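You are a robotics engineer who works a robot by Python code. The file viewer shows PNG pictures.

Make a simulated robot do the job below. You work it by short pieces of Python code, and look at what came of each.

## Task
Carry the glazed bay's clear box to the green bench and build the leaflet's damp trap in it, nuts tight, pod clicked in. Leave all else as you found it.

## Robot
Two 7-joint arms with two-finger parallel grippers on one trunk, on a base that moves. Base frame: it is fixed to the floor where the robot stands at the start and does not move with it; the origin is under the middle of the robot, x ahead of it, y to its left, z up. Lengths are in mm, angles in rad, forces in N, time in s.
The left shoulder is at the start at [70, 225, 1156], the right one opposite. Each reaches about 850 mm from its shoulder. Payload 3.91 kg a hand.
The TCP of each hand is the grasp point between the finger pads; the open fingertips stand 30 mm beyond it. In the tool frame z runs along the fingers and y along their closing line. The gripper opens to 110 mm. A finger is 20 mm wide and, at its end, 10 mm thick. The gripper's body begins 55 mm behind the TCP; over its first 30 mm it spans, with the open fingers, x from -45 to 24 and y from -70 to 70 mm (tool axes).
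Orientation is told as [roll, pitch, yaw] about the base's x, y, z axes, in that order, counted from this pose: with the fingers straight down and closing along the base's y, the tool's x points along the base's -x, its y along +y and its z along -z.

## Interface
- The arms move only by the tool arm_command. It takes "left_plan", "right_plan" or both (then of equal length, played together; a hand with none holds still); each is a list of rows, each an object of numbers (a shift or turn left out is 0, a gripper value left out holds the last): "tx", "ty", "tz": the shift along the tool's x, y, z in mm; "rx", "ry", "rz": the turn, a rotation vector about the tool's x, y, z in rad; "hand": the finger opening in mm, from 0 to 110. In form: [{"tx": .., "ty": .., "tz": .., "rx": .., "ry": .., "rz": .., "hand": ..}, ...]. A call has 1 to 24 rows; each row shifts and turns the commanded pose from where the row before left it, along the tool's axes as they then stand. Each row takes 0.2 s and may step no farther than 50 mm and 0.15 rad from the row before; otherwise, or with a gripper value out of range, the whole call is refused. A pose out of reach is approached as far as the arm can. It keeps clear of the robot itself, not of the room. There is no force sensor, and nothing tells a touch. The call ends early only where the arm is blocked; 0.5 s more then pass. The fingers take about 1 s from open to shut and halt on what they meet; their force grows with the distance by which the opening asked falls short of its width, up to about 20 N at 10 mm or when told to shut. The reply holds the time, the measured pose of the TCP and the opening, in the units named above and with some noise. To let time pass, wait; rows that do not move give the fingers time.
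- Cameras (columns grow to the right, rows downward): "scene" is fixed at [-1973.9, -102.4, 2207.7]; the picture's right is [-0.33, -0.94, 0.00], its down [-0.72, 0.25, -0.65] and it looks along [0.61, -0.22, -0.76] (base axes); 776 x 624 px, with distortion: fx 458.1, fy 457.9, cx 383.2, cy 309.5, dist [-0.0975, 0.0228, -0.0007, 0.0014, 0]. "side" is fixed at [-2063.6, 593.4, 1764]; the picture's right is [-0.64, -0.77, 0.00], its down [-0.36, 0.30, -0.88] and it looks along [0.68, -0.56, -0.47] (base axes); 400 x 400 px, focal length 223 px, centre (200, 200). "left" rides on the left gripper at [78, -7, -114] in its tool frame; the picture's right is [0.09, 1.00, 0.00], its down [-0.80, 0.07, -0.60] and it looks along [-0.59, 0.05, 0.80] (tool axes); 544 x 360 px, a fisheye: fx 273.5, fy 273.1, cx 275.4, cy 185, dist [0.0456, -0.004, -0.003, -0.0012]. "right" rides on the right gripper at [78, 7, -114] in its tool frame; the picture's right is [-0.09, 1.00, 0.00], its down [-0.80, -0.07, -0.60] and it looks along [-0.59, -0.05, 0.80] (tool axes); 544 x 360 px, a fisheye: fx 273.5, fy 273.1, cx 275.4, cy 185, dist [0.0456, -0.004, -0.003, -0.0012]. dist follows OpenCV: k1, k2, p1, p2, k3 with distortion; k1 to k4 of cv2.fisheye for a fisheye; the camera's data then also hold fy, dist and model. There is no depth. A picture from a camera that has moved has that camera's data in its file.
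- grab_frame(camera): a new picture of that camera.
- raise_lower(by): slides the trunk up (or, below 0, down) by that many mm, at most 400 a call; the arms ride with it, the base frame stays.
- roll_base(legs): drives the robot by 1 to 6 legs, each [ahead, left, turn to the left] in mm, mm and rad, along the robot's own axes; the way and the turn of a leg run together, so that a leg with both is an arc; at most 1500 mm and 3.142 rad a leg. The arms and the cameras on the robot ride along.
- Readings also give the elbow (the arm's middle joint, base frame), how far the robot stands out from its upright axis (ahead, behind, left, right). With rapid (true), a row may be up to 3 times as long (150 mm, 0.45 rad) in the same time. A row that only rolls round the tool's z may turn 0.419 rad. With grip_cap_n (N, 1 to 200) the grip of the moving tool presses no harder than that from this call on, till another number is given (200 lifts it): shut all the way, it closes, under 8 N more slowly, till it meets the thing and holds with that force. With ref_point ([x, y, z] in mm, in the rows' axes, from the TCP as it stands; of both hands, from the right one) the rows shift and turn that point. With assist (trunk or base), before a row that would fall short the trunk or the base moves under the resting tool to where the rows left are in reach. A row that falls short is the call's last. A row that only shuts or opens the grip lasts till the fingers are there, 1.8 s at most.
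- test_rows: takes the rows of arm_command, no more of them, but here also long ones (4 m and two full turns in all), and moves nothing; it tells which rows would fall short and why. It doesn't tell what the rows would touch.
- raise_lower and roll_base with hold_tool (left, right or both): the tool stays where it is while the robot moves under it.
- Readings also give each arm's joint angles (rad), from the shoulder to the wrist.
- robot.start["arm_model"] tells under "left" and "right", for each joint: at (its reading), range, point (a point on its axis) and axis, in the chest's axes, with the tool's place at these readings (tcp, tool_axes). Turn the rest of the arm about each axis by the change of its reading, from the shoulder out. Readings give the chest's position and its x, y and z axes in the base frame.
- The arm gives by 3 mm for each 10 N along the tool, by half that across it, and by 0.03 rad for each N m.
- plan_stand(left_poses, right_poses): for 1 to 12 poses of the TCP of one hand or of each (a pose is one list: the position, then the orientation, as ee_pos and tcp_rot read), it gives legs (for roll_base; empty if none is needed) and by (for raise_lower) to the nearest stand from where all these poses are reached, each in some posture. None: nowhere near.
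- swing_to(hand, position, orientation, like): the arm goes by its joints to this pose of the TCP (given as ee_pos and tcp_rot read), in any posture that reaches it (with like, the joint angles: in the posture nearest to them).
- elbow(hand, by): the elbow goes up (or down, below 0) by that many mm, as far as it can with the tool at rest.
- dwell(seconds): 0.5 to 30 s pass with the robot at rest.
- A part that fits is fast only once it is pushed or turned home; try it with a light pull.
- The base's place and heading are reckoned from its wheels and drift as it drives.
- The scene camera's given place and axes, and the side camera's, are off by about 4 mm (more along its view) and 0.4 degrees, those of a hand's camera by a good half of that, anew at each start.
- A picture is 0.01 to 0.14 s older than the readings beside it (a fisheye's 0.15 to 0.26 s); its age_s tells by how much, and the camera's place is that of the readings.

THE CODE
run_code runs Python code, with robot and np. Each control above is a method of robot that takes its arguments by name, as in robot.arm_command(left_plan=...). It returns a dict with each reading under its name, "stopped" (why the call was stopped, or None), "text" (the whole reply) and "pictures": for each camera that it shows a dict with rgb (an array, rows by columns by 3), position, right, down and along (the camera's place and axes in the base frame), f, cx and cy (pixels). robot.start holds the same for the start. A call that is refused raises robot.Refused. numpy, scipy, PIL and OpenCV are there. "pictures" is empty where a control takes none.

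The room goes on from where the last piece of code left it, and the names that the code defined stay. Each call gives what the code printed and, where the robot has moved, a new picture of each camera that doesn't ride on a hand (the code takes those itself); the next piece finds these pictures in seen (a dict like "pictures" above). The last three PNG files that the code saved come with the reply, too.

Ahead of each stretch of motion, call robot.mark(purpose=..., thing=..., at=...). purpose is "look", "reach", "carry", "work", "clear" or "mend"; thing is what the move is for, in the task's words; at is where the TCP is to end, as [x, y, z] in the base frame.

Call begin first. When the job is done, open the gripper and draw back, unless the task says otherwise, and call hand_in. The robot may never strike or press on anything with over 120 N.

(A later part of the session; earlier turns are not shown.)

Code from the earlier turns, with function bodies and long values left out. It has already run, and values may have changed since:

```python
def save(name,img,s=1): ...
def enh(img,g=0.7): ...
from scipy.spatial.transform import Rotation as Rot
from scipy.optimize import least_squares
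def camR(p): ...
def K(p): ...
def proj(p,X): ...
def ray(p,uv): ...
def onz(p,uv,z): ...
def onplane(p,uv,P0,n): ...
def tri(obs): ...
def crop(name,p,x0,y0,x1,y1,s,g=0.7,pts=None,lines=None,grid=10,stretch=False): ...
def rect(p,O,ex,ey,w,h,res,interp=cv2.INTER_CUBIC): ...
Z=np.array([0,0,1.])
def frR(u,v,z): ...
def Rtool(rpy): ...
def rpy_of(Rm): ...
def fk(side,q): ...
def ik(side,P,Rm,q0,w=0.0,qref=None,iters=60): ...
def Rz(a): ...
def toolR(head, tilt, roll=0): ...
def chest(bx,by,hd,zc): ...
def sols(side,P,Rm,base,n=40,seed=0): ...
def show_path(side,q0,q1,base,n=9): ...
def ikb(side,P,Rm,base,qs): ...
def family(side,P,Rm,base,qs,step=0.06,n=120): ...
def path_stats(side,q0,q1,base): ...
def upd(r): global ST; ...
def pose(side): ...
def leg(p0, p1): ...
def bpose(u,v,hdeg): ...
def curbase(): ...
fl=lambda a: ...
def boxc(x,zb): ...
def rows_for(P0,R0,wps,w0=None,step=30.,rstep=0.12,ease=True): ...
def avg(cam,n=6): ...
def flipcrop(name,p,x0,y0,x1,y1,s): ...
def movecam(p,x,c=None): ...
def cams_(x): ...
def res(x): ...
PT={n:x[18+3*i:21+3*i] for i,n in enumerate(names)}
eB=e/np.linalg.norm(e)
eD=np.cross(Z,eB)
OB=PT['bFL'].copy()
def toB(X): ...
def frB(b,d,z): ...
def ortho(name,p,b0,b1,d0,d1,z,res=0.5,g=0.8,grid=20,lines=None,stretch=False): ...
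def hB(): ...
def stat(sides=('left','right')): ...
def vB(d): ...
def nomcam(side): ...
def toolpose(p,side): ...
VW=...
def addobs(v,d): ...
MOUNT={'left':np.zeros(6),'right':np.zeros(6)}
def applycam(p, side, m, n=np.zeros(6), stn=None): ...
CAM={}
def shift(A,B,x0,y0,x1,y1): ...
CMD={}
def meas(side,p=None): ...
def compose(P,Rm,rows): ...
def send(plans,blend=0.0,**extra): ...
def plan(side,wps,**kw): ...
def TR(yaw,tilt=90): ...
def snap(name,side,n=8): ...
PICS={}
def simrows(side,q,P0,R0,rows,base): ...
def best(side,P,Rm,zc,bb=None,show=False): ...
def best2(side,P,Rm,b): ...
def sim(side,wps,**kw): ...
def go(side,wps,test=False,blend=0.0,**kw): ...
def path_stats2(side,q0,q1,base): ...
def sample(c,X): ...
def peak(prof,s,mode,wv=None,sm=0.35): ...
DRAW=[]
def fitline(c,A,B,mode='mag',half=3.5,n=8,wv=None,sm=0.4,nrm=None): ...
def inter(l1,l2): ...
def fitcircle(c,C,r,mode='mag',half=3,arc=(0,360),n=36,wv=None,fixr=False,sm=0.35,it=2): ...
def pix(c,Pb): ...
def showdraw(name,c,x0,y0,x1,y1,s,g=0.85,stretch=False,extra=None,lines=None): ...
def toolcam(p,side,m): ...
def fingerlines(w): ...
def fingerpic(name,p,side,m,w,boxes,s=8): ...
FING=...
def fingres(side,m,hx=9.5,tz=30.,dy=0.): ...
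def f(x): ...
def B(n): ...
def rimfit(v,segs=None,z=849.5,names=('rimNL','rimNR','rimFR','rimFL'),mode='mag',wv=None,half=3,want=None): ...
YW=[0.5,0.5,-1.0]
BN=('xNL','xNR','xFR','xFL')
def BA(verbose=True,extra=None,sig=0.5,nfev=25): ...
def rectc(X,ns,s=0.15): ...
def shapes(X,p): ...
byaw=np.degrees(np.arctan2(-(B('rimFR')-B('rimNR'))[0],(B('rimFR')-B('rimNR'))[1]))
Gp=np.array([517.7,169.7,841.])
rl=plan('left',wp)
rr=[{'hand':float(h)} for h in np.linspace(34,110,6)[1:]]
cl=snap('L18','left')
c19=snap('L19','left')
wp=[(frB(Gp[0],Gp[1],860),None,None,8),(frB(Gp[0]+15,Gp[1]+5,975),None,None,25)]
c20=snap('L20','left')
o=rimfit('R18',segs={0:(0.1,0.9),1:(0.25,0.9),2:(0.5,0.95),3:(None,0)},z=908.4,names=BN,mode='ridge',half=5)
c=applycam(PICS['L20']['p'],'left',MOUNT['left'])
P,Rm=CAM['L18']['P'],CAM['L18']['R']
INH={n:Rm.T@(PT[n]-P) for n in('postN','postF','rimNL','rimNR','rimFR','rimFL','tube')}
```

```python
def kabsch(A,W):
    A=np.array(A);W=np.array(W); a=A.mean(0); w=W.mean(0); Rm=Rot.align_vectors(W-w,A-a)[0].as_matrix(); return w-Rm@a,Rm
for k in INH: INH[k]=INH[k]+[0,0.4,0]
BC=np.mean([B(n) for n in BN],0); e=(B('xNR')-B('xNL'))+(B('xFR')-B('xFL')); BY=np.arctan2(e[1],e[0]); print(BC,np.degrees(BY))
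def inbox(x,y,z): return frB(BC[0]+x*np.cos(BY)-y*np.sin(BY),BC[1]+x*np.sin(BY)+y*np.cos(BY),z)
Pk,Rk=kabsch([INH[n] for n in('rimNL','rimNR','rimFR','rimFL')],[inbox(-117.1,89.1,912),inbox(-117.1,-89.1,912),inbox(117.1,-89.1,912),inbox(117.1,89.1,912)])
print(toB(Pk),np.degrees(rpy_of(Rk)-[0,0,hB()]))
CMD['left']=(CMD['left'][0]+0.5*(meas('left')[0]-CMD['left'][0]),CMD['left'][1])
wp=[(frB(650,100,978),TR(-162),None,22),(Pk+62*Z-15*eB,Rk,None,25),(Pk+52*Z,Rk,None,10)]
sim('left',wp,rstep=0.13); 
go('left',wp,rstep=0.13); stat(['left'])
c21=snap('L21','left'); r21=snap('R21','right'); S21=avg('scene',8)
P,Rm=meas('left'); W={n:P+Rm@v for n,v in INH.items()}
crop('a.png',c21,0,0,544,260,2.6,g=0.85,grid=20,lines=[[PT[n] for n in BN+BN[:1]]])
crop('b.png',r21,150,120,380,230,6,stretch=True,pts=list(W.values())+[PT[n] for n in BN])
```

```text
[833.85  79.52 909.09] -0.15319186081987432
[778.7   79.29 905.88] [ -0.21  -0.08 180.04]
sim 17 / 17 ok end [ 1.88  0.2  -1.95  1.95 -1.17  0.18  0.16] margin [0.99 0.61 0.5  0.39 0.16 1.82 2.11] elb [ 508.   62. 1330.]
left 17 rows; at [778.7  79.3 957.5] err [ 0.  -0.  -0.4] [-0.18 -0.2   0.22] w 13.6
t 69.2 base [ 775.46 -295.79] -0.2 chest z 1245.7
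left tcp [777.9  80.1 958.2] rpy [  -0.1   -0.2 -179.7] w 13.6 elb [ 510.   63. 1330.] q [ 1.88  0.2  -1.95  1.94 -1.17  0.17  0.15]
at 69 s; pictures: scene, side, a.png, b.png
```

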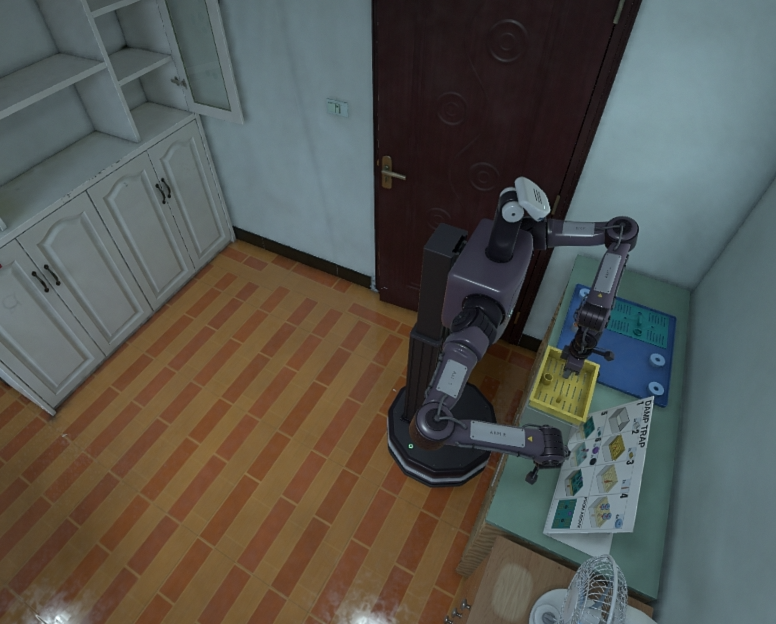

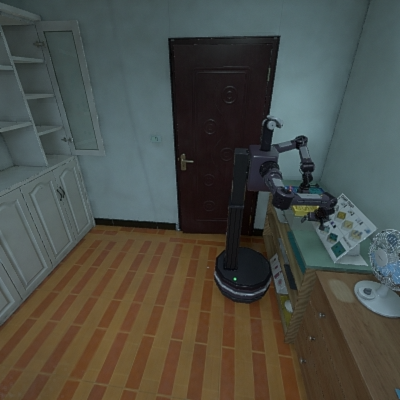

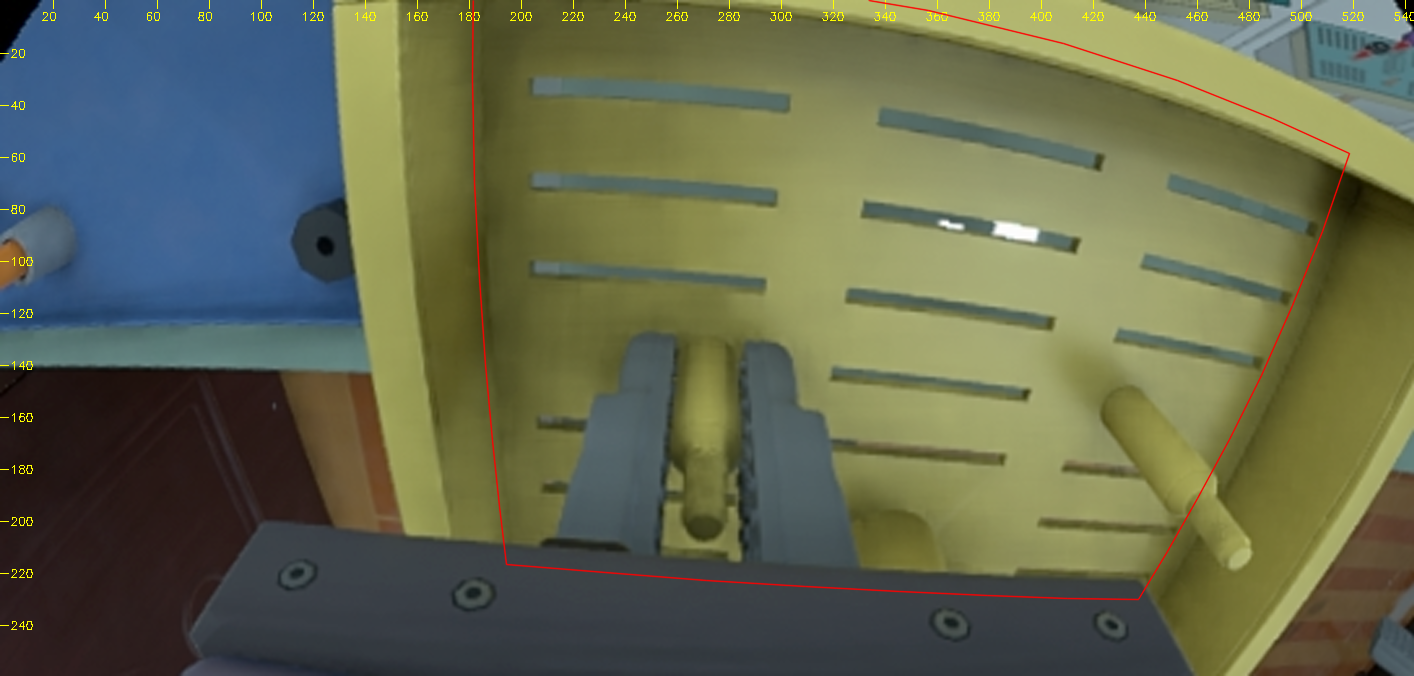

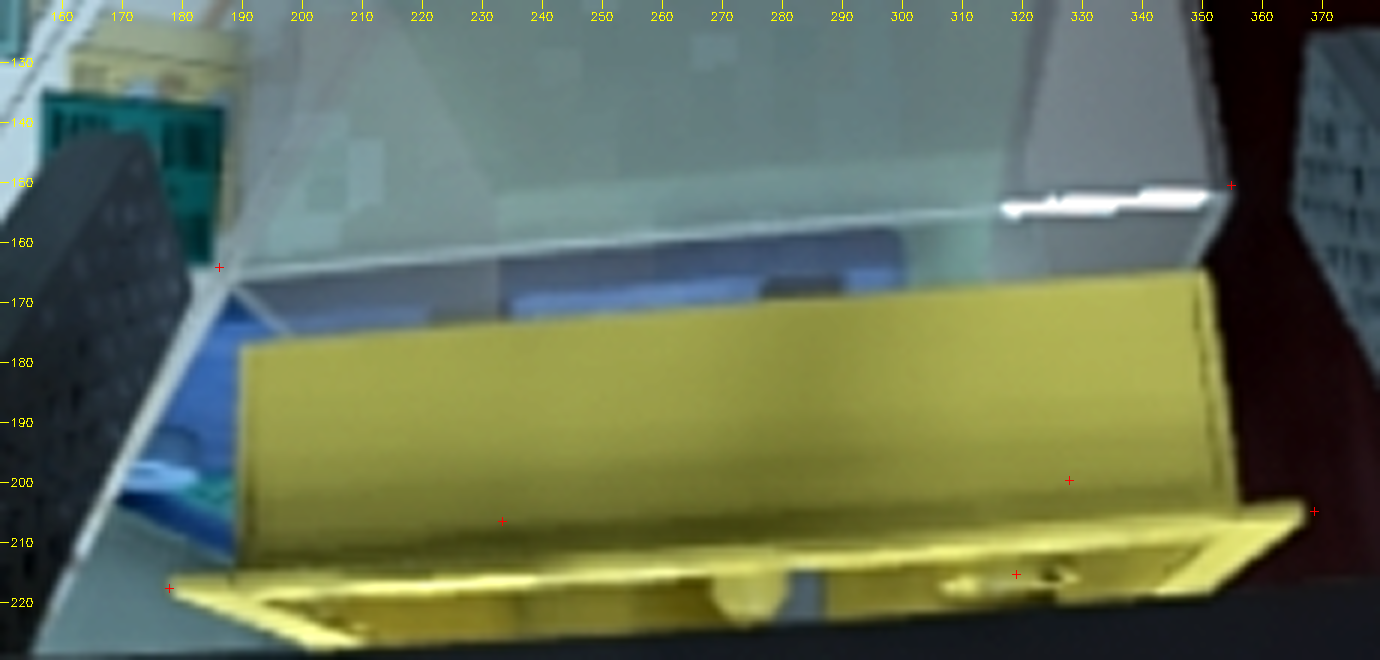

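```python
print(toB(onz(c21,[(216,33),(215.5,69.5),(216,104)],801)), toB(onz(c21,[(124.7,93.8)],B('nut1')[2])), B('nut1'))
print({n:toB(v).round(1) for n,v in W.items()})
ok=np.linalg.norm(toB(onz(c21,[(124.7,93.8)],B('nut1')[2]))[0]-B('nut1'))<2
if ok:
    go('left',[(Pk+36*Z,Rk,None,4)])
    c22=snap('L22','left',4); print(shift(c21,c22,400,140,500,230))
    if abs(toB(meas('left')[0]-36*Z)[2]-toB(Pk)[2])<1.8:
        go('left',[(Pk+8*Z,Rk,None,8),(Pk+1.0*Z,Rk,None,3)])
    c23=snap('L23','left'); r23=snap('R23','right'); print(shift(c21,c23,400,140,500,230))
    crop('a.png',c23,0,0,544,260,2.6,g=0.85,grid=20)
    crop('b.png',r23,150,100,380,230,6,stretch=True)
```

```text
[[720.64 126.75 801.  ]
 [720.82  90.38 801.  ]
 [721.43  53.44 801.  ]] [[630.17  70.45 823.04]] [631.4   71.17 823.04]
{'postN': array([778.7,  79.7, 981.7]), 'postF': array([889.2,  79.8, 982.2]), 'rimNL': array([716.6, 168.7, 963.1]), 'rimNR': array([716.9,  -9.5, 963.7]), 'rimFR': array([951.1,  -9.2, 964.5]), 'rimFL': array([950.9, 169. , 963.9]), 'tube': array([834. ,  25.4, 952.8])}
left 4 rows; at [778.7  78.8 941.6] err [-0.  -0.5 -0.3] [-0.19 -0.2   0.2 ] w 13.6
(0.999, array([ 0.04, -0.03], dtype=float32))
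left 7 rows; at [778.8  79.1 906.5] err [ 0.1 -0.2 -0.4] [-0.16 -0.16  0.19] w 13.6
(0.995, array([ 0.17, -0.03], dtype=float32))
at 72 s; pictures: scene, side, a.png, b.png
```

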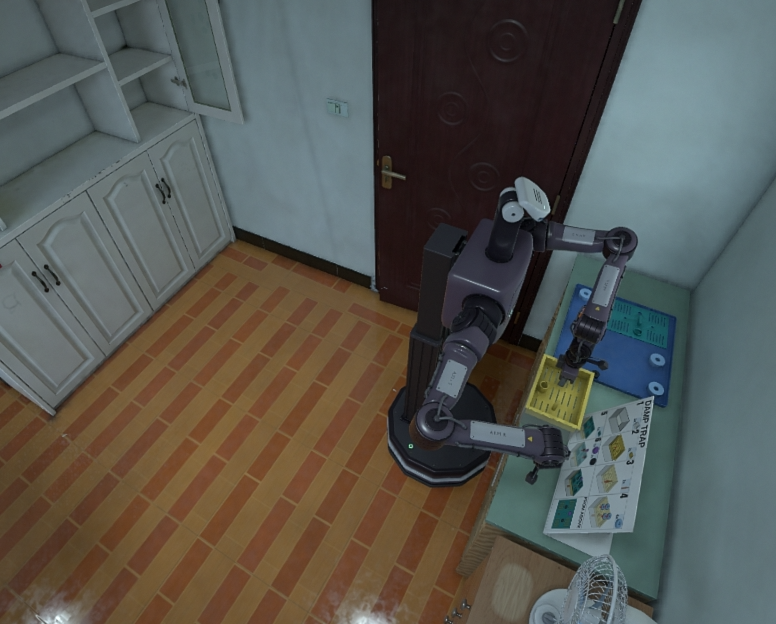

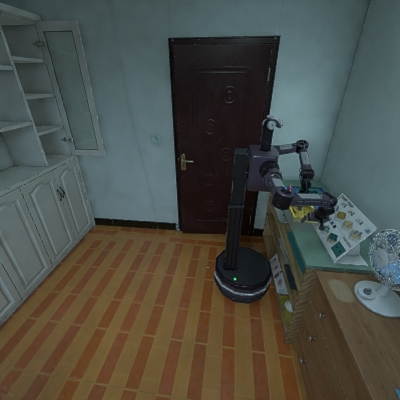

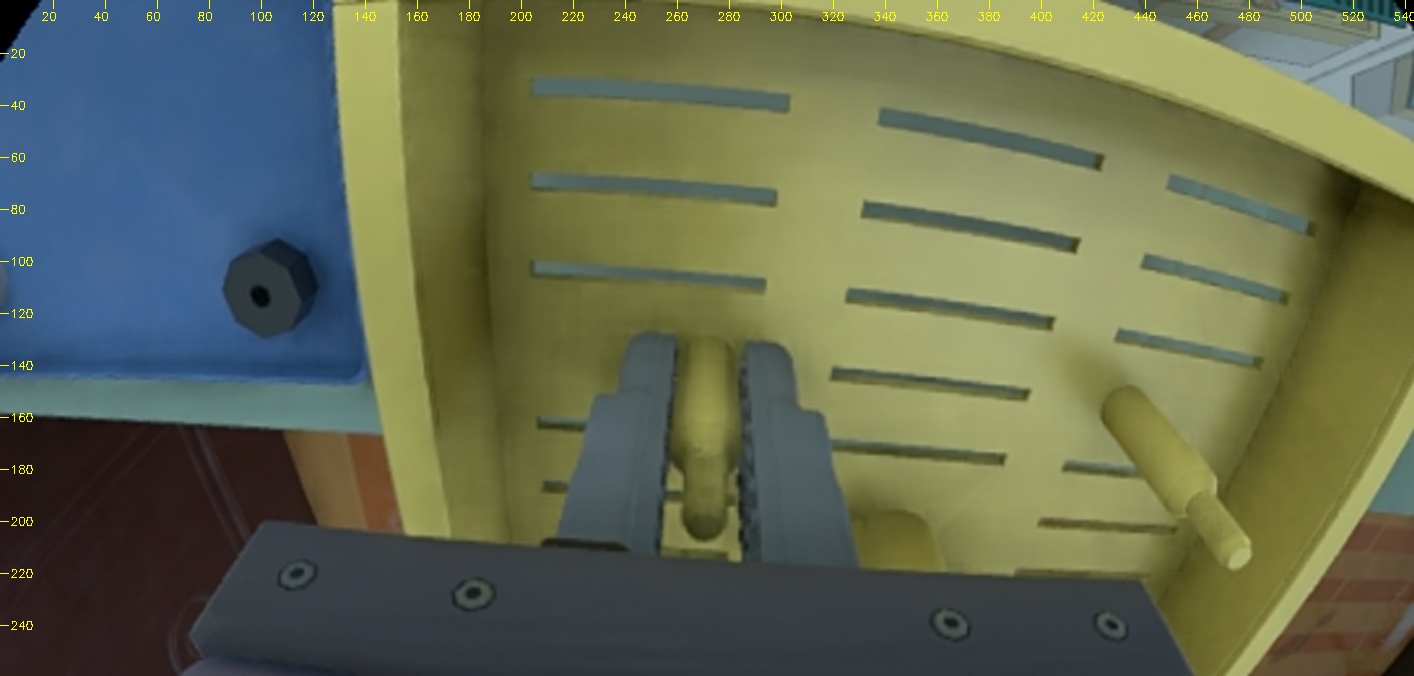

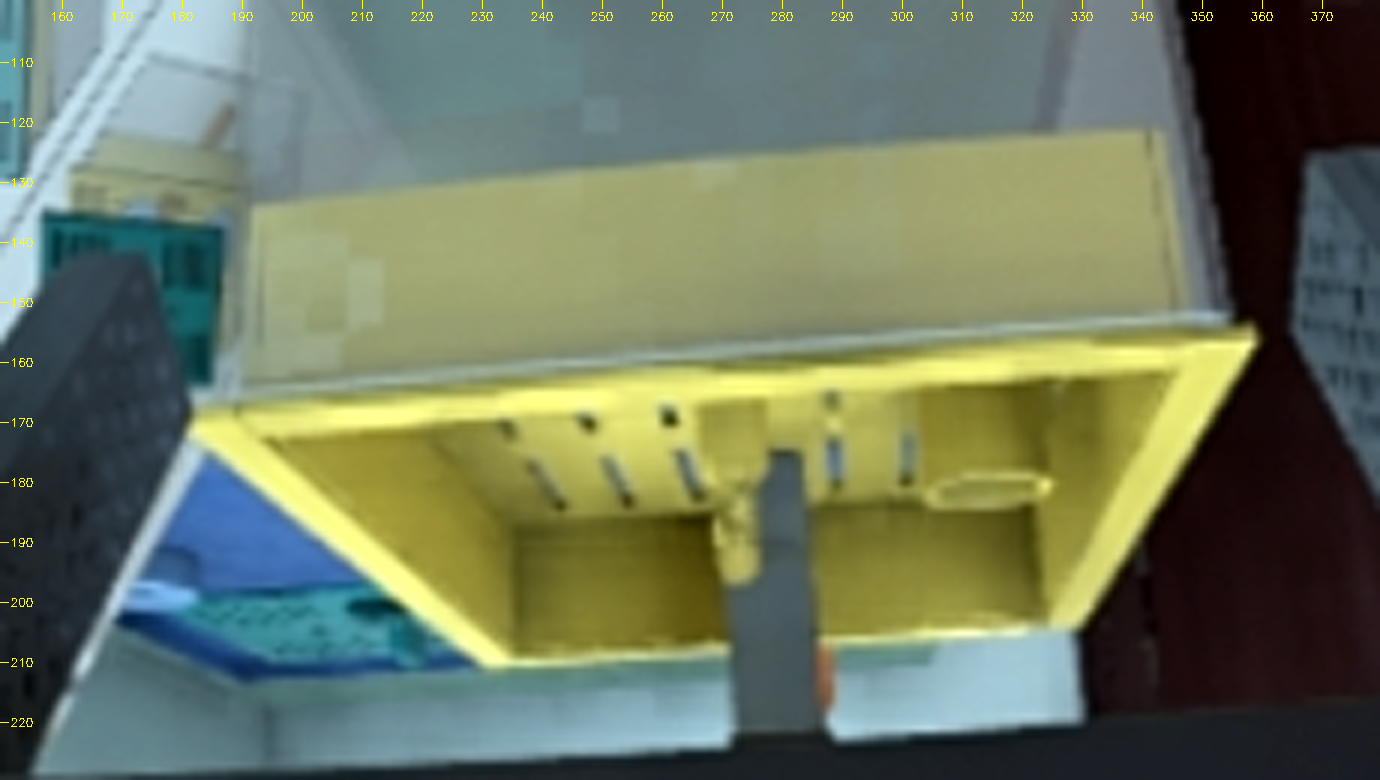

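```python
go('left',[(Pk-2.2*Z,Rk,None,1.7)])
r24=snap('R24','right',6); c24=snap('L24','left',4); print('in hand',shift(c21,c24,400,140,500,230),'basket moved in right view',shift(r23,r24,240,160,265,190))
robot.mark(purpose='clear',thing='yellow basket',at=fl(frB(745,79,1000)))
send({'left':[{'hand':32.}]})
r25=snap('R25','right',6); print('after release',shift(r24,r25,300,160,345,200))
go('left',[(Pk+62*Z,None,None,22),(frB(755,79,1005),TR(-180),None,22)])
c26=snap('L26','left'); r26=snap('R26','right')
crop('a.png',c26,0,0,544,260,2.6,g=0.85,grid=20,pts=list(PT.values()))
crop('b.png',r26,150,100,380,230,6,stretch=True)
```

```text
left 2 rows; at [778.5  78.1 905.3] err [-0.2 -1.2  1.6] [-0.04 -0.3   0.21] w 13.6
in hand (0.996, array([ 0.1 , -0.07], dtype=float32)) basket moved in right view (0.973, array([-0.17, -2.16], dtype=float32))
left 1 rows; at [778.3  78.5 903.8] err [-0.4 -0.8  0.1] [-0.06 -0.19  0.21] w 31.7
after release (0.988, array([-0.04, -0.05], dtype=float32))
left 6 rows; at [ 756.    78.  1004.5] err [ 1.  -1.  -0.5] [-0.11 -0.08  0.23] w 31.7
at 75 s; pictures: scene, side, a.png, b.png
```

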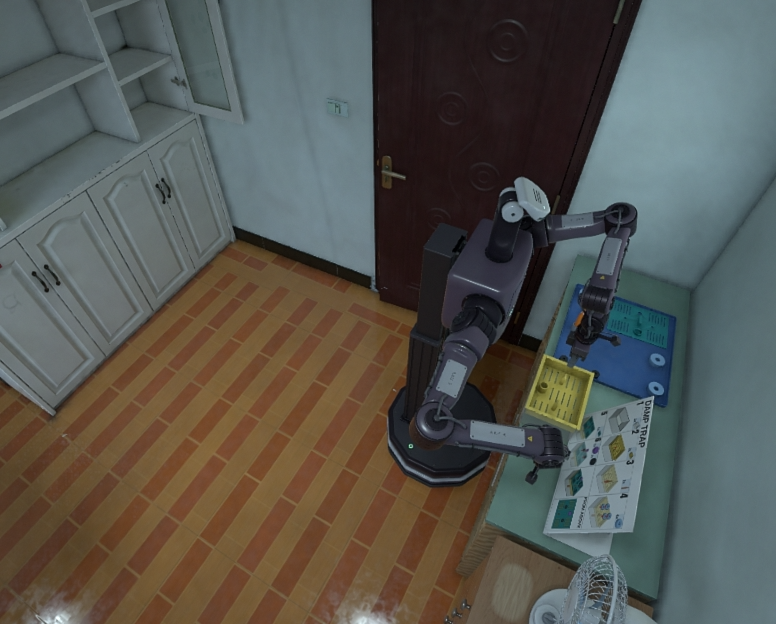

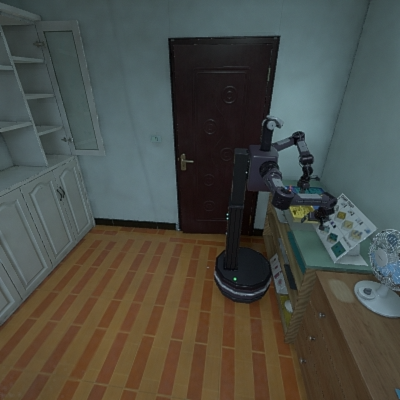

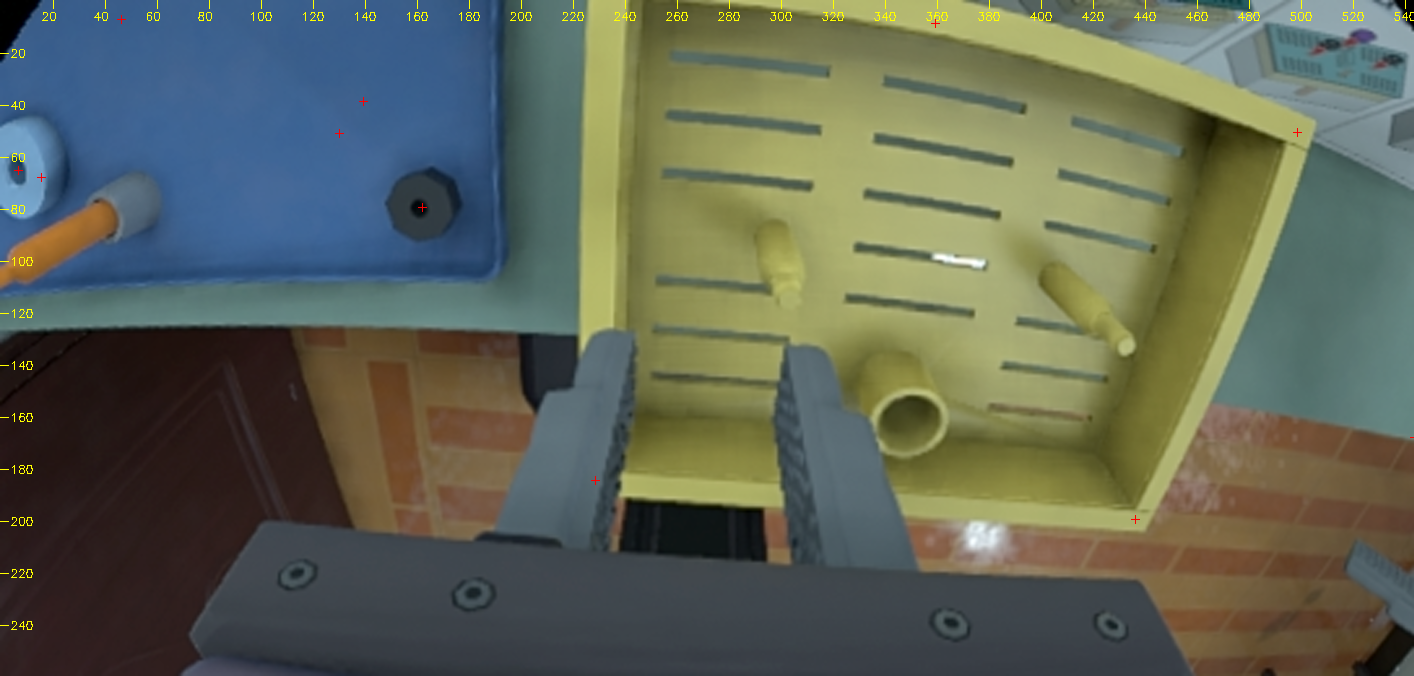

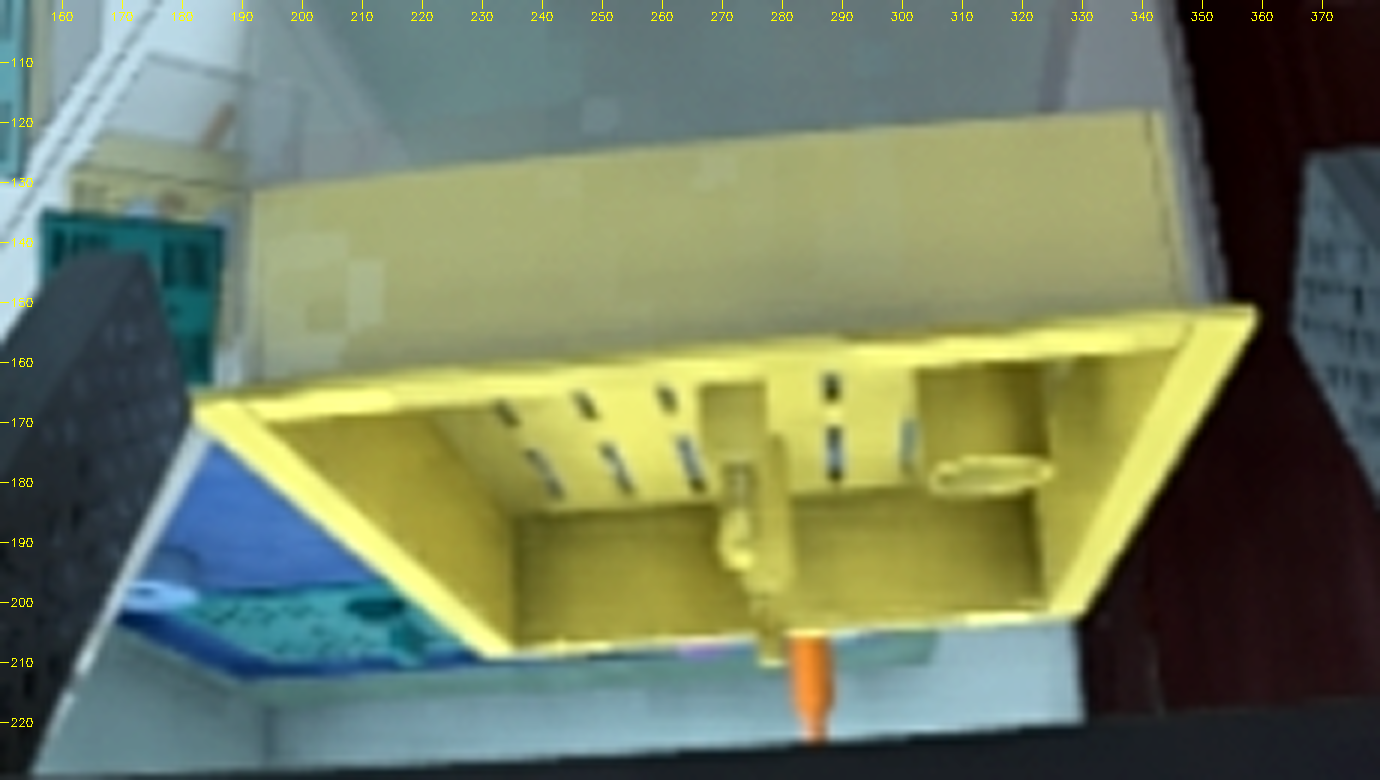

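```python
robot.mark(purpose='reach',thing='orange float',at=fl(frB(457,77.6,936)))
wp=[(frB(480,78,1000),TR(-180),32,35),(frB(457,77.6,985),None,32,15)]
sim('left',wp); go('left',wp); stat(['left'])
c27=snap('L27','left')
crop('a.png',c27,0,0,544,260,2.6,g=0.85,grid=20,pts=list(PT.values()))
crop('b.png',c26,280,75,450,205,8,stretch=True)
```

```text
sim 10 / 10 ok end [ 2.19  1.31 -2.24  2.19 -1.43  0.09 -0.72] margin [0.77 0.82 0.33 0.25 0.04 1.76 2.28] elb [ 264. -139. 1290.]
left 10 rows; at [456.5  76.9 983.7] err [-0.5 -0.7 -1.3] [-0.17 -0.01  0.24] w 31.7
t 78.5 base [ 775.46 -295.79] -0.2 chest z 1245.5
left tcp [455.8  77.1 983.7] rpy [  -0.1   -0.1 -179.7] w 31.7 elb [ 267. -137. 1289.] q [ 2.19  1.3  -2.25  2.18 -1.42  0.09 -0.73]
at 79 s; pictures: scene, side, a.png, b.png
```

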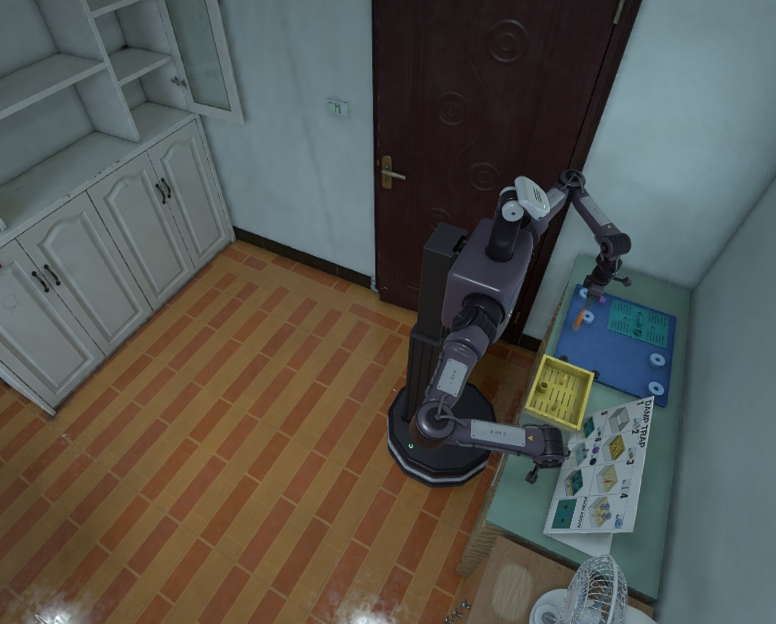

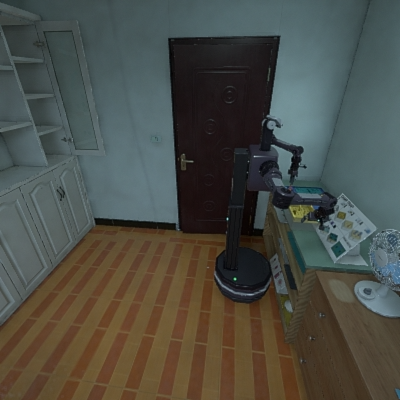

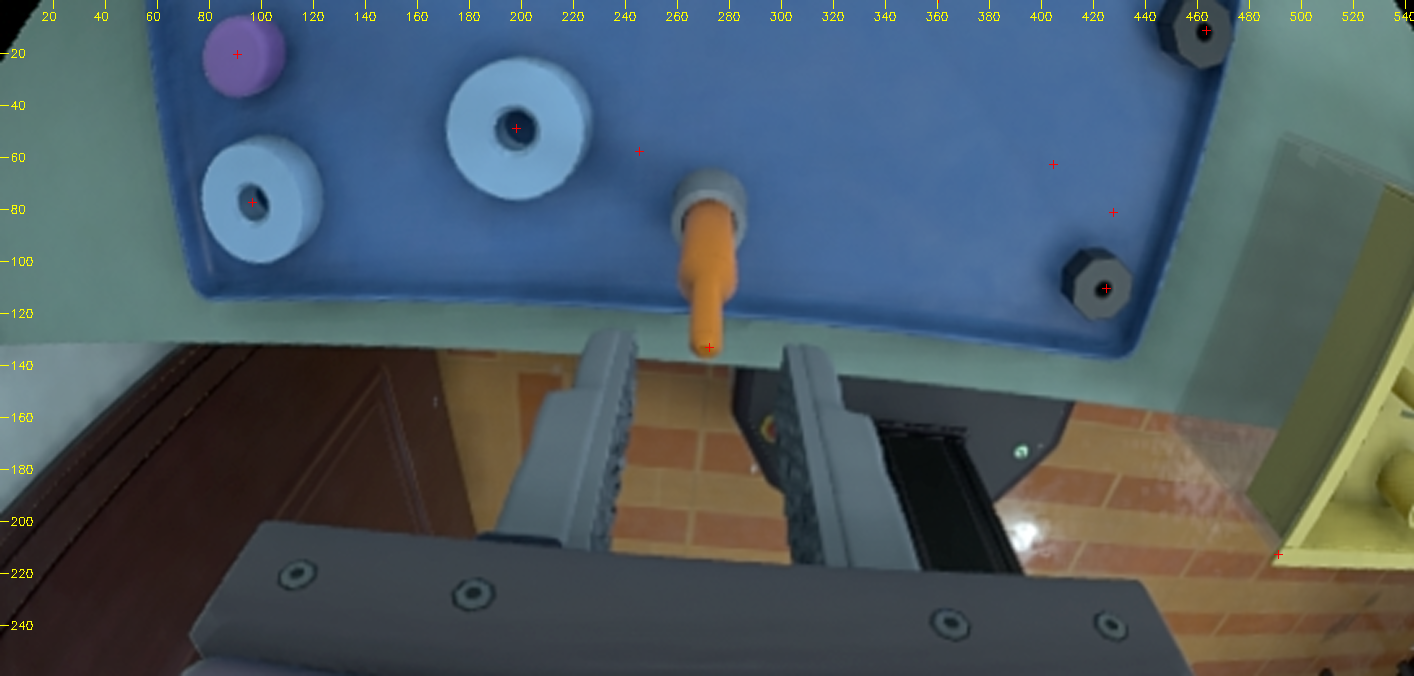

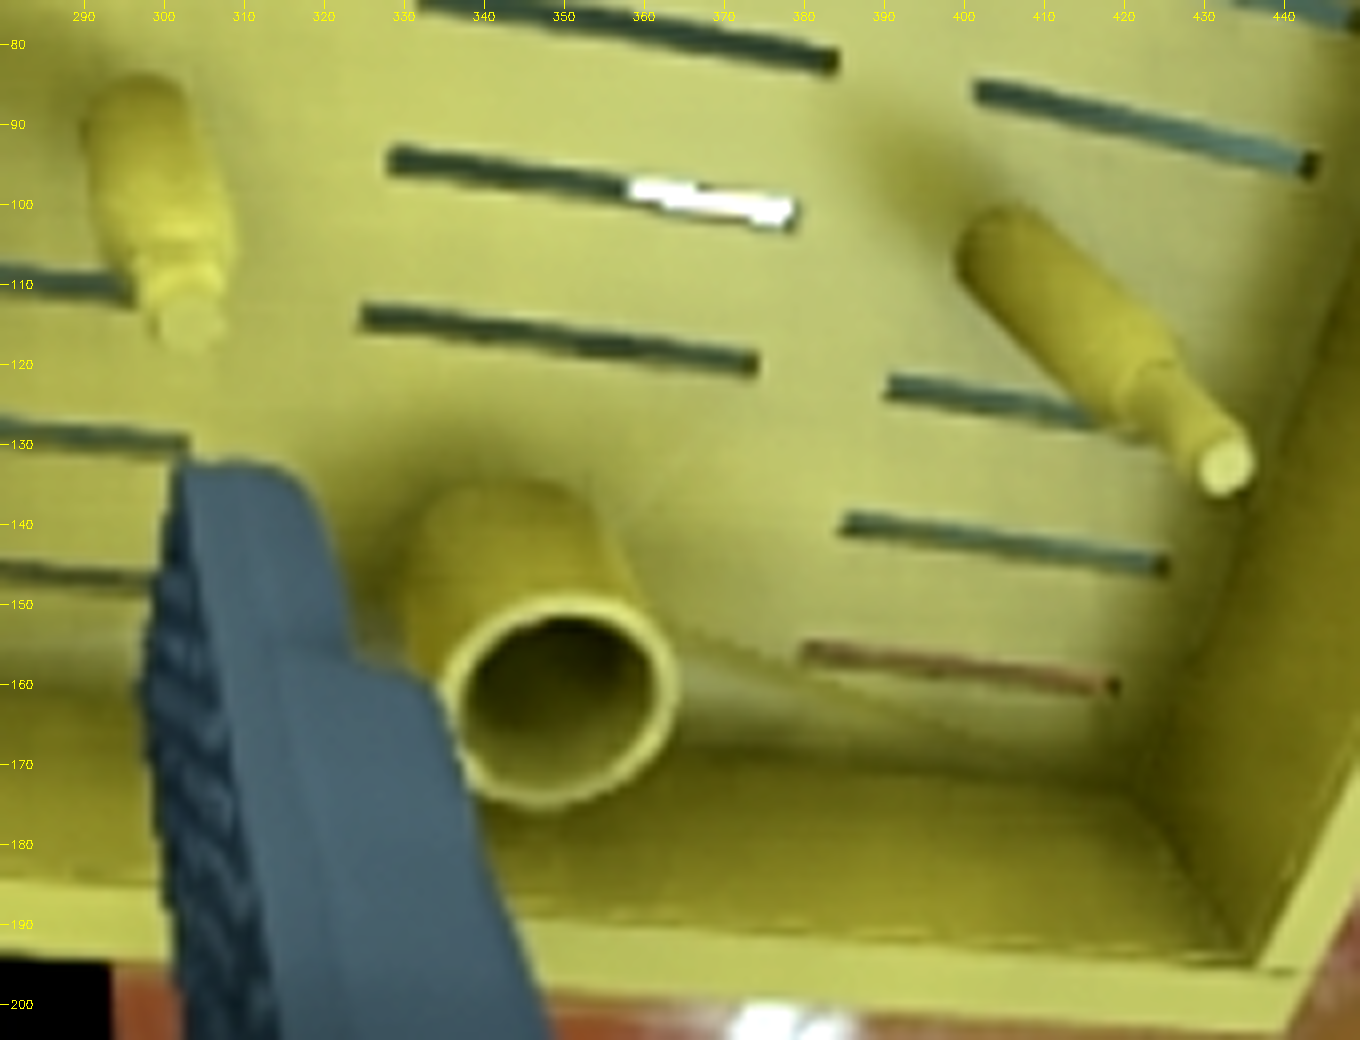

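```python
for n in('L24','L26','R26','L27'): VW[n]=PICS[n]
KN=('kNL','kNR','kFR','kFL')
for n,(x,y) in zip(KN,((-117.1,-89.1),(117.1,-89.1),(117.1,89.1),(-117.1,89.1))): PT[n]=inbox(x,y,911.5)
PT['pL']=frB(778.7,79,929.5); PT['pR']=frB(889,79,929.5); PT['tube2']=frB(834,25,900)
addobs('L26',dict(pL=(303.1,114.8,.4),pR=(432.7,132.8,.3),nut1=(160.8,79.8,.5)))
addobs('L24',dict(pL=(270.2,202.3,.5),pR=(475.9,214.6,.4),nut1=(99.8,113.8,.7)))
addobs('R26',dict(pR=(272.7,193.7,.7),pL=(277.8,209.5,.7),tube2=(314.7,178.7,.4),kNR=(358.8,154,.6),kFR=(181.5,168.5,.6),kNL=(330.3,203,.6),kFL=(230,209.3,.6)))
o=rimfit('L26',segs={0:(0.55,0.95),1:(0.05,0.95),2:(0.03,0.3),3:(0.15,0.65)},z=911.5,names=KN,mode='-',wv=[-.5,-.5,1],half=2.5) if False else None
o=rimfit('L26',segs={0:(0.55,0.95),1:(0.05,0.95),2:(0.03,0.3),3:(0.15,0.65)},z=911.5,names=KN,mode='+',wv=YW,half=2.5)
addobs('L26',{k:pix(CAM['L26'],x)+(0.4,) for k,x in o.items()})
C,rr,e,k=fitcircle(CAM['L26'],np.r_[toB(onz(CAM['L26'],(349,162),900)[0])[:2],900],13.5,'ridge',half=2.5,arc=(-110,170)); print('tube',C,rr,e); addobs('L26',dict(tube2=pix(CAM['L26'],C)+(0.3,)))
showdraw('a.png',CAM['L26'],200,0,544,220,4)
c=CAM['L27']
for n in('tab1','tab2'):
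    C,rr,e,k=fitcircle(c,B(n),8,'+',half=2.5,arc=(130,330) if n=='tab2' else (90,270)); C2,r2,e2,k=fitcircle(c,B(n),27.4,'-',half=2.5,arc=(80,330) if n=='tab2' else (100,290)); print(n,C,rr,e,C2,r2,e2); addobs('L27',{n:pix(c,C2)+(0.4,)})
C,rr,e,k=fitcircle(c,B('pod'),15.5,'-',half=3,arc=(90,290),wv=[1,-1,0]); print('pod',C,rr,e)
addobs('L27',dict(pod=pix(c,C)+(0.6,),nut1=(424,111,.5),nut2=(462.8,12.3,.6),floattip=(271.3,133.3,.6)))
showdraw('b.png',c,60,0,320,150,5)
_sh=shapes
def shapes2(X,p):
    o=_sh(X,p)+rectc(X,KN); cen=np.mean([X[n] for n in KN],0); o+=list(((X['pL']+X['pR'])/2-cen)[:2]/0.25)+[(X['pL'][2]-X['pR'][2])/.3]
    d=lambda a,b:np.linalg.norm(X[a]-X[b])
    o+=[(d('pL','pR')-d('postN','postF'))/.1,(d('kNL','kNR')-d('rimNR','rimFR'))/.1,(d('kNL','kFL')-d('rimNL','rimNR'))/.1,(X['pL'][2]-cen[2]-X['postN'][2]+X['rimNL'][2])/.2,(d('tube2','pL')-d('tube','postN'))/.15,(d('tube2','pR')-d('tube','postF'))/.15,(d('tube2','pL')-d('tube2','pR'))/.2,(X['tube2'][2]-cen[2]-X['tube'][2]+X['rimNL'][2])/.2]
    return o
BA(extra=shapes2,verbose=['pL','pR','tube2','floattip','tab1','tab2','pod','nut1','nut2']+list(KN))
def axis_obs(v,A,Bt,zs,half,wv=[1,0,-1]):
    c=CAM[v]; cp=toB(c['position']); out=[]
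    for z in zs:
        Pz=A+(Bt-A)*(z-A[2])/(Bt[2]-A[2]); t=(Bt-A)/np.linalg.norm(Bt-A); n=np.cross(t,Pz-cp); n/=np.linalg.norm(n); e=[]
        for sg in(1,-1):
            s=np.arange(half[0],half[1],0.1); Pb=Pz+np.linspace(-2,2,5)[:,None,None]*t+sg*s[None,:,None]*n
            off,g=peak(sample(c,OB+Pb[...,0:1]*eB+Pb[...,1:2]*eD+Pb[...,2:3]*Z).mean(0),s,'-',wv); e.append(off)
        if not np.isnan(e).any(): out.append((v,z,n,Pz+n*(e[0]-e[1])/2,(e[0]+e[1])/2))
    return out
A=np.array([457,77.6,805.]);Bt=np.array([457,77.6,941.]); ob=[]
for v in('L17','L18','L27','L26','L16'): ob+=axis_obs(v,A,Bt,[848,860,872,884],(5,15))
for v in('L17','L27'): ob+=axis_obs(v,A,Bt,[922,932],(1,9))
for v,z,n,Pz,r_ in ob: print(v,z,n.round(2),Pz.round(1),round(r_,2))
r=least_squares(lambda x:[n@(np.array([x[0]+x[2]*(z-941),x[1]+x[3]*(z-941),z])-Pz) for v,z,n,Pz,r_ in ob],[457,77,0,0],loss='cauchy',f_scale=0.4); print(r.x[:2],np.degrees(r.x[2:]))
```

```text
L26 {'kNL': array([716.2,  -9.3, 911.5]), 'kNR': array([951.7,  -9.4, 911.5]), 'kFR': array([951.9, 169.7, 911.5]), 'kFL': array([716.5, 169.7, 911.5])} [0.1, 0.02, 0.02, 0.06]
tube [834.55  25.04 900.  ] 13.642540974082765 0.11094817905917953
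tab1 [258.4   79.15 821.44] 8.744528973732935 0.12553540891951442 [256.63  78.38 821.44] 27.417775935708484 0.09247631276906887
tab2 [379.01 106.73 821.44] 7.980392428535261 0.0570078329887731 [378.95 106.7  821.44] 27.439529464788002 0.09127823265102109
pod [259.97 143.18 824.47] 16.5569626373011 0.05476923780583043
left [-1.69  2.07  0.55] [-0.13 -0.27 -0.09] sd [0.33 0.21 0.61] [0.06 0.07 0.07]
right [-4.17  1.64  6.98] [-0.21 -0.17 -0.1 ] sd [0.33 0.23 0.63] [0.07 0.09 0.08]
{'hx': np.float64(9.62), 'tz': np.float64(29.23), 'dy': np.float64(0.75)} finger rms 0.79 its 4
view corrections L24[-0.1  1.   0.6][-0.01  0.08  0.06] L26[-0.2 -0.5 -0.4][-0.   -0.04 -0.07] R26[ 0.5 -0.3 -0.1][ 0.02 -0.    0.03] L27[0.2 0.2 0.1][ 0.03 -0.02  0.02]
tab1 [257.   78.9 822.1] sd [0.7 0.7 0.8] R7(0.6,-0.2) L7(-0.4,0.2) S(0.2,0.1) L9(0.1,0.2) L16(-0.1,-0.0) L27(0.0,-0.0)
tab2 [379.2 107.3 822.1] sd [0.6 0.6 0.8] R7(-0.1,0.1) L7(0.0,0.1) S(-0.1,0.1) L9(-0.1,0.0) L16(0.2,-0.2) L27(0.0,-0.0)
nut1 [630.8  70.8 823.6] sd [0.4 0.5 0.7] R7(0.1,-0.4) S(-0.1,0.1) L9(-0.1,0.1) L17(0.0,-0.1) L16(0.1,0.2) R14(0.3,0.1) R13(-0.1,0.3) R17(0.7,0.1) R18(0.3,0.2) L26(0.8,-0.2) L24(-0.9,0.2) L27(0.1,-0.0)
nut2 [643.5 190.8 823.6] sd [0.6 0.6 0.7] R7(0.3,-0.4) S(-0.0,0.1) L9(-0.0,-0.0) L17(0.1,0.1) L16(-0.4,-0.1) R14(0.7,0.1) L27(-0.1,-0.3)
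pod [260.7 143.8 825.6] sd [0.7 0.8 1.3] R7(-0.1,0.4) S(-0.1,0.2) L9(0.1,-0.1) L16(0.1,-0.2) L27(0.1,-0.1)
floattip [456.5  77.5 941.5] sd [0.5 0.5 0.9] R7(-0.1,0.0) S(-0.1,0.3) L9(-0.1,0.2) L17(0.5,0.4) L16(0.7,-0.1) L27(0.0,0.3)
pL [778.3  80.3 931.1] sd [0.5 0.5 0.7] L26(0.1,0.1) L24(-0.0,0.0) R26(0.8,0.5)
pR [888.4  80.2 931.2] sd [0.5 0.6 0.7] L26(0.0,0.0) L24(0.2,-0.2) R26(0.7,-0.2)
tube2 [833.4  25.7 901.6] sd [0.5 0.6 0.9] R26(-0.1,0.2) L26(-0.3,-0.1)
kNR [949.9  -8.8 913.2] sd [0.6 0.6 0.7] R26(0.5,-0.3) L26(0.0,0.1)
kFR [950.3 168.9 913.2] sd [0.6 0.6 0.7] R26(-1.5,-0.3) L26(-0.0,0.1)
kNL [716.2  -8.3 913.2] sd [0.5 0.5 0.7] R26(-0.9,-0.6) L26(0.1,0.1)
kFL [716.7 169.4 913.2] sd [0.5 0.5 0.8] R26(0.7,0.2) L26(-0.1,-0.1)
L17 848 [ 0.92  0.38 -0.  ] [456.5  77.4 848. ] 8.51
L17 860 [ 0.92  0.38 -0.  ] [456.2  77.3 860. ] 8.76
L17 872 [ 0.92  0.38 -0.  ] [456.1  77.2 872. ] 8.73
L17 884 [ 0.92  0.38 -0.  ] [456.1  77.2 884. ] 8.76
L18 848 [ 0.98  0.18 -0.  ] [455.9  77.4 848. ] 8.86
L18 860 [ 0.98  0.18 -0.  ] [455.9  77.4 860. ] 8.9
L18 872 [ 0.98  0.18 -0.  ] [456.   77.4 872. ] 8.69
L27 848 [ 1.    0.07 -0.  ] [456.4  77.6 848. ] 8.66
L27 860 [ 1.    0.07 -0.  ] [456.2  77.5 860. ] 8.84
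L27 872 [ 1.    0.07 -0.  ] [456.2  77.5 872. ] 8.73
L27 884 [ 1.    0.07 -0.  ] [456.1  77.5 884. ] 8.78
L26 848 [ 0.25 -0.97  0.  ] [456.9  77.8 848. ] 8.75
L26 860 [ 0.25 -0.97  0.  ] [457.   77.8 860. ] 8.72
L26 872 [ 0.25 -0.97  0.  ] [456.9  77.9 872. ] 8.73
L26 884 [ 0.25 -0.97  0.  ] [456.9  77.8 884. ] 8.82
L16 848 [-0.46  0.89  0.  ] [457.3  77.  848. ] 9.55
L16 860 [-0.46  0.89  0.  ] [457.2  77.3 860. ] 9.47
L16 872 [-0.46  0.89  0.  ] [457.1  77.4 872. ] 9.34
L16 884 [-0.46  0.89  0.  ] [457.1  77.3 884. ] 9.26
L17 922 [ 0.92  0.38 -0.  ] [456.3  77.3 922. ] 4.04
L17 932 [ 0.92  0.38 -0.  ] [456.4  77.3 932. ] 3.87
L27 922 [ 1.    0.07 -0.  ] [456.2  77.5 922. ] 3.98
L27 932 [ 1.    0.07 -0.  ] [456.3  77.5 932. ] 3.93
[456.27  77.33] [ 0.07 -0.01]
at 79 s; pictures: a.png, b.png
```

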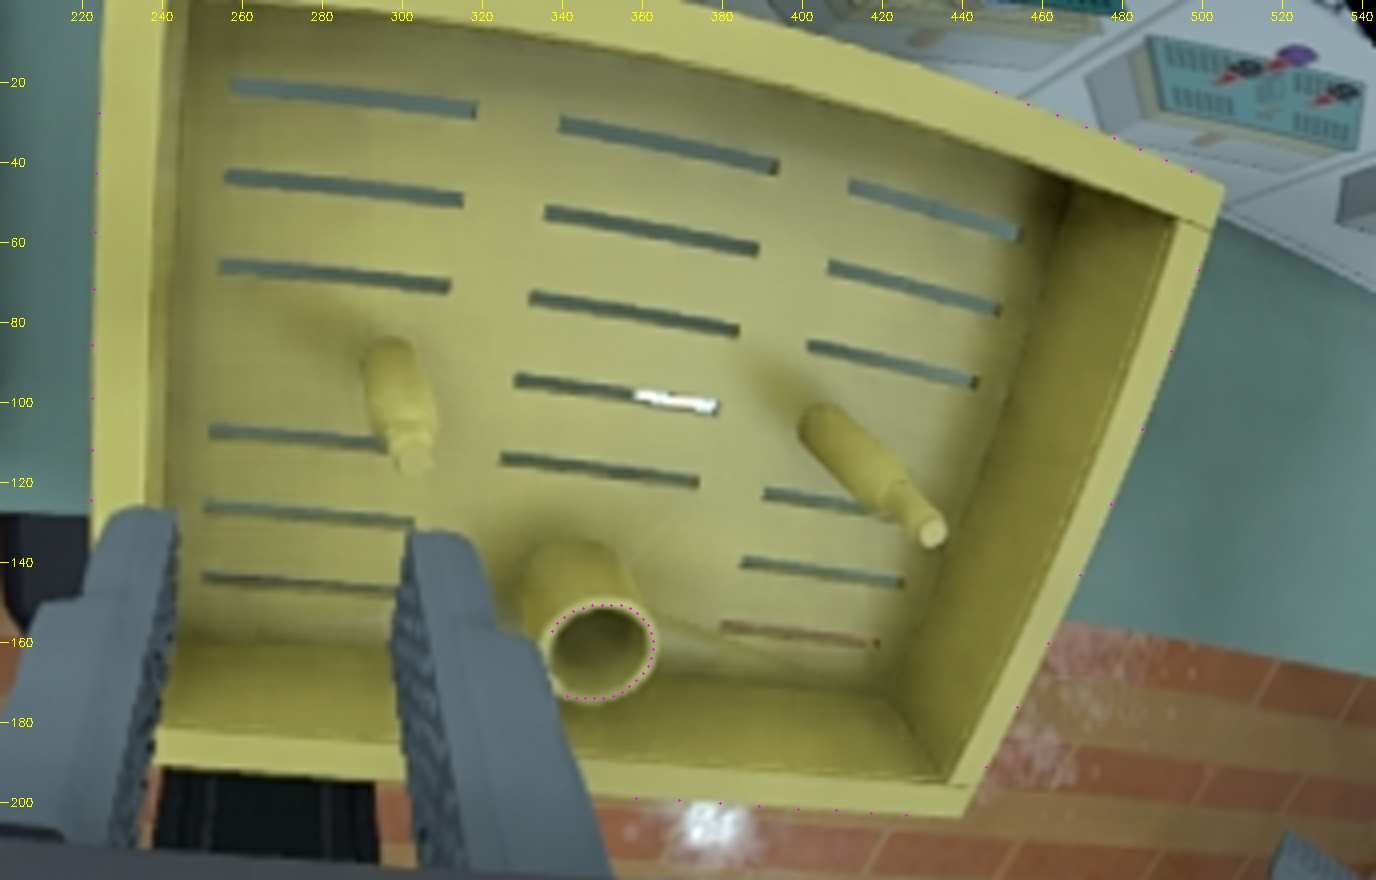

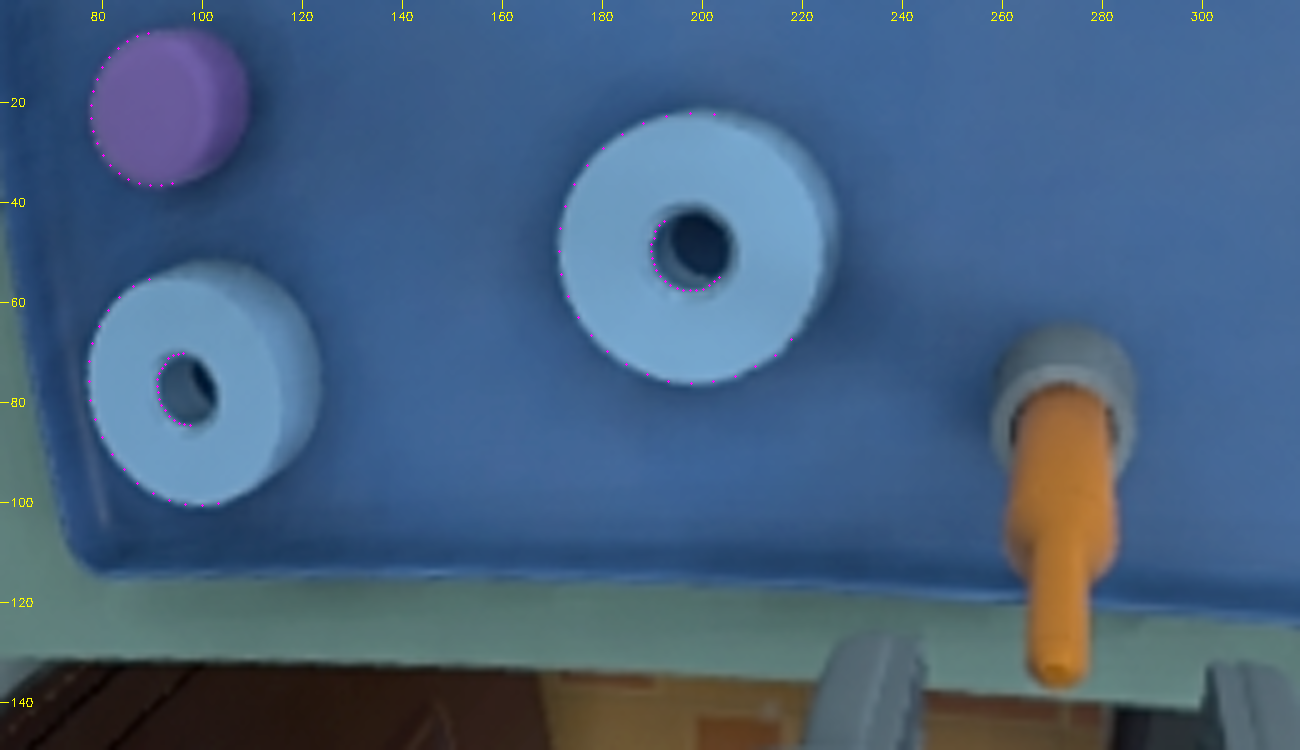

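```python
def recal(side,k=0.6):
    P,Rm=meas(side); dP=P-CMD[side][0]; dR=Rot.from_matrix(Rm@CMD[side][1].T).as_rotvec()
    CMD[side]=(CMD[side][0]+k*dP,Rot.from_rotvec(k*dR).as_matrix()@CMD[side][1])
CMD['left']=(CMD['left'][0]+frB(-0.1,-0.6,-0.5)-frB(0,0,0),Rot.from_rotvec(np.radians(-0.14*eB-0.1*eD+0.22*Z)).as_matrix()@CMD['left'][1])
go('left',[(frB(456.3,77.3,940),TR(-180),28,14)])
c28=snap('L28','left',4)
send({'left':[{'hand':0.}]})
c29=snap('L29','left',4)
T2=B('tube2')
robot.mark(purpose='carry',thing='orange float',at=fl(frB(T2[0],T2[1],940)))
wp=[(frB(456.3,77.3,985),None,None,12),(frB(540,55,1050),None,None,30),(frB(660,28,1070),None,None,35),(frB(T2[0]-25,T2[1],1070),None,None,32),(frB(T2[0],T2[1],1055),None,None,12)]
sim('left',wp); go('left',wp,test=True)
crop('a.png',c28,180,40,360,220,4,g=0.85,grid=20); crop('b.png',c29,180,40,360,220,4,g=0.85,grid=20)
```

```text
left 4 rows; at [456.3  77.1 940.7] err [-0.  -0.2  0.7] [ 0.07  0.2  -0.25] w 27.7
left 1 rows; at [456.8  77.2 940.8] err [ 0.5 -0.1  0.8] [ 0.03  0.24 -0.35] w 7.3
sim 20 / 20 ok end [ 2.12  0.06 -1.76  1.99 -1.2   0.43  0.39] margin [0.69 0.46 0.29 0.11 0.01 1.55 2.26] elb [ 552.   35. 1400.]
20 every row is in reach
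at 81 s; pictures: scene, side, a.png, b.png
```

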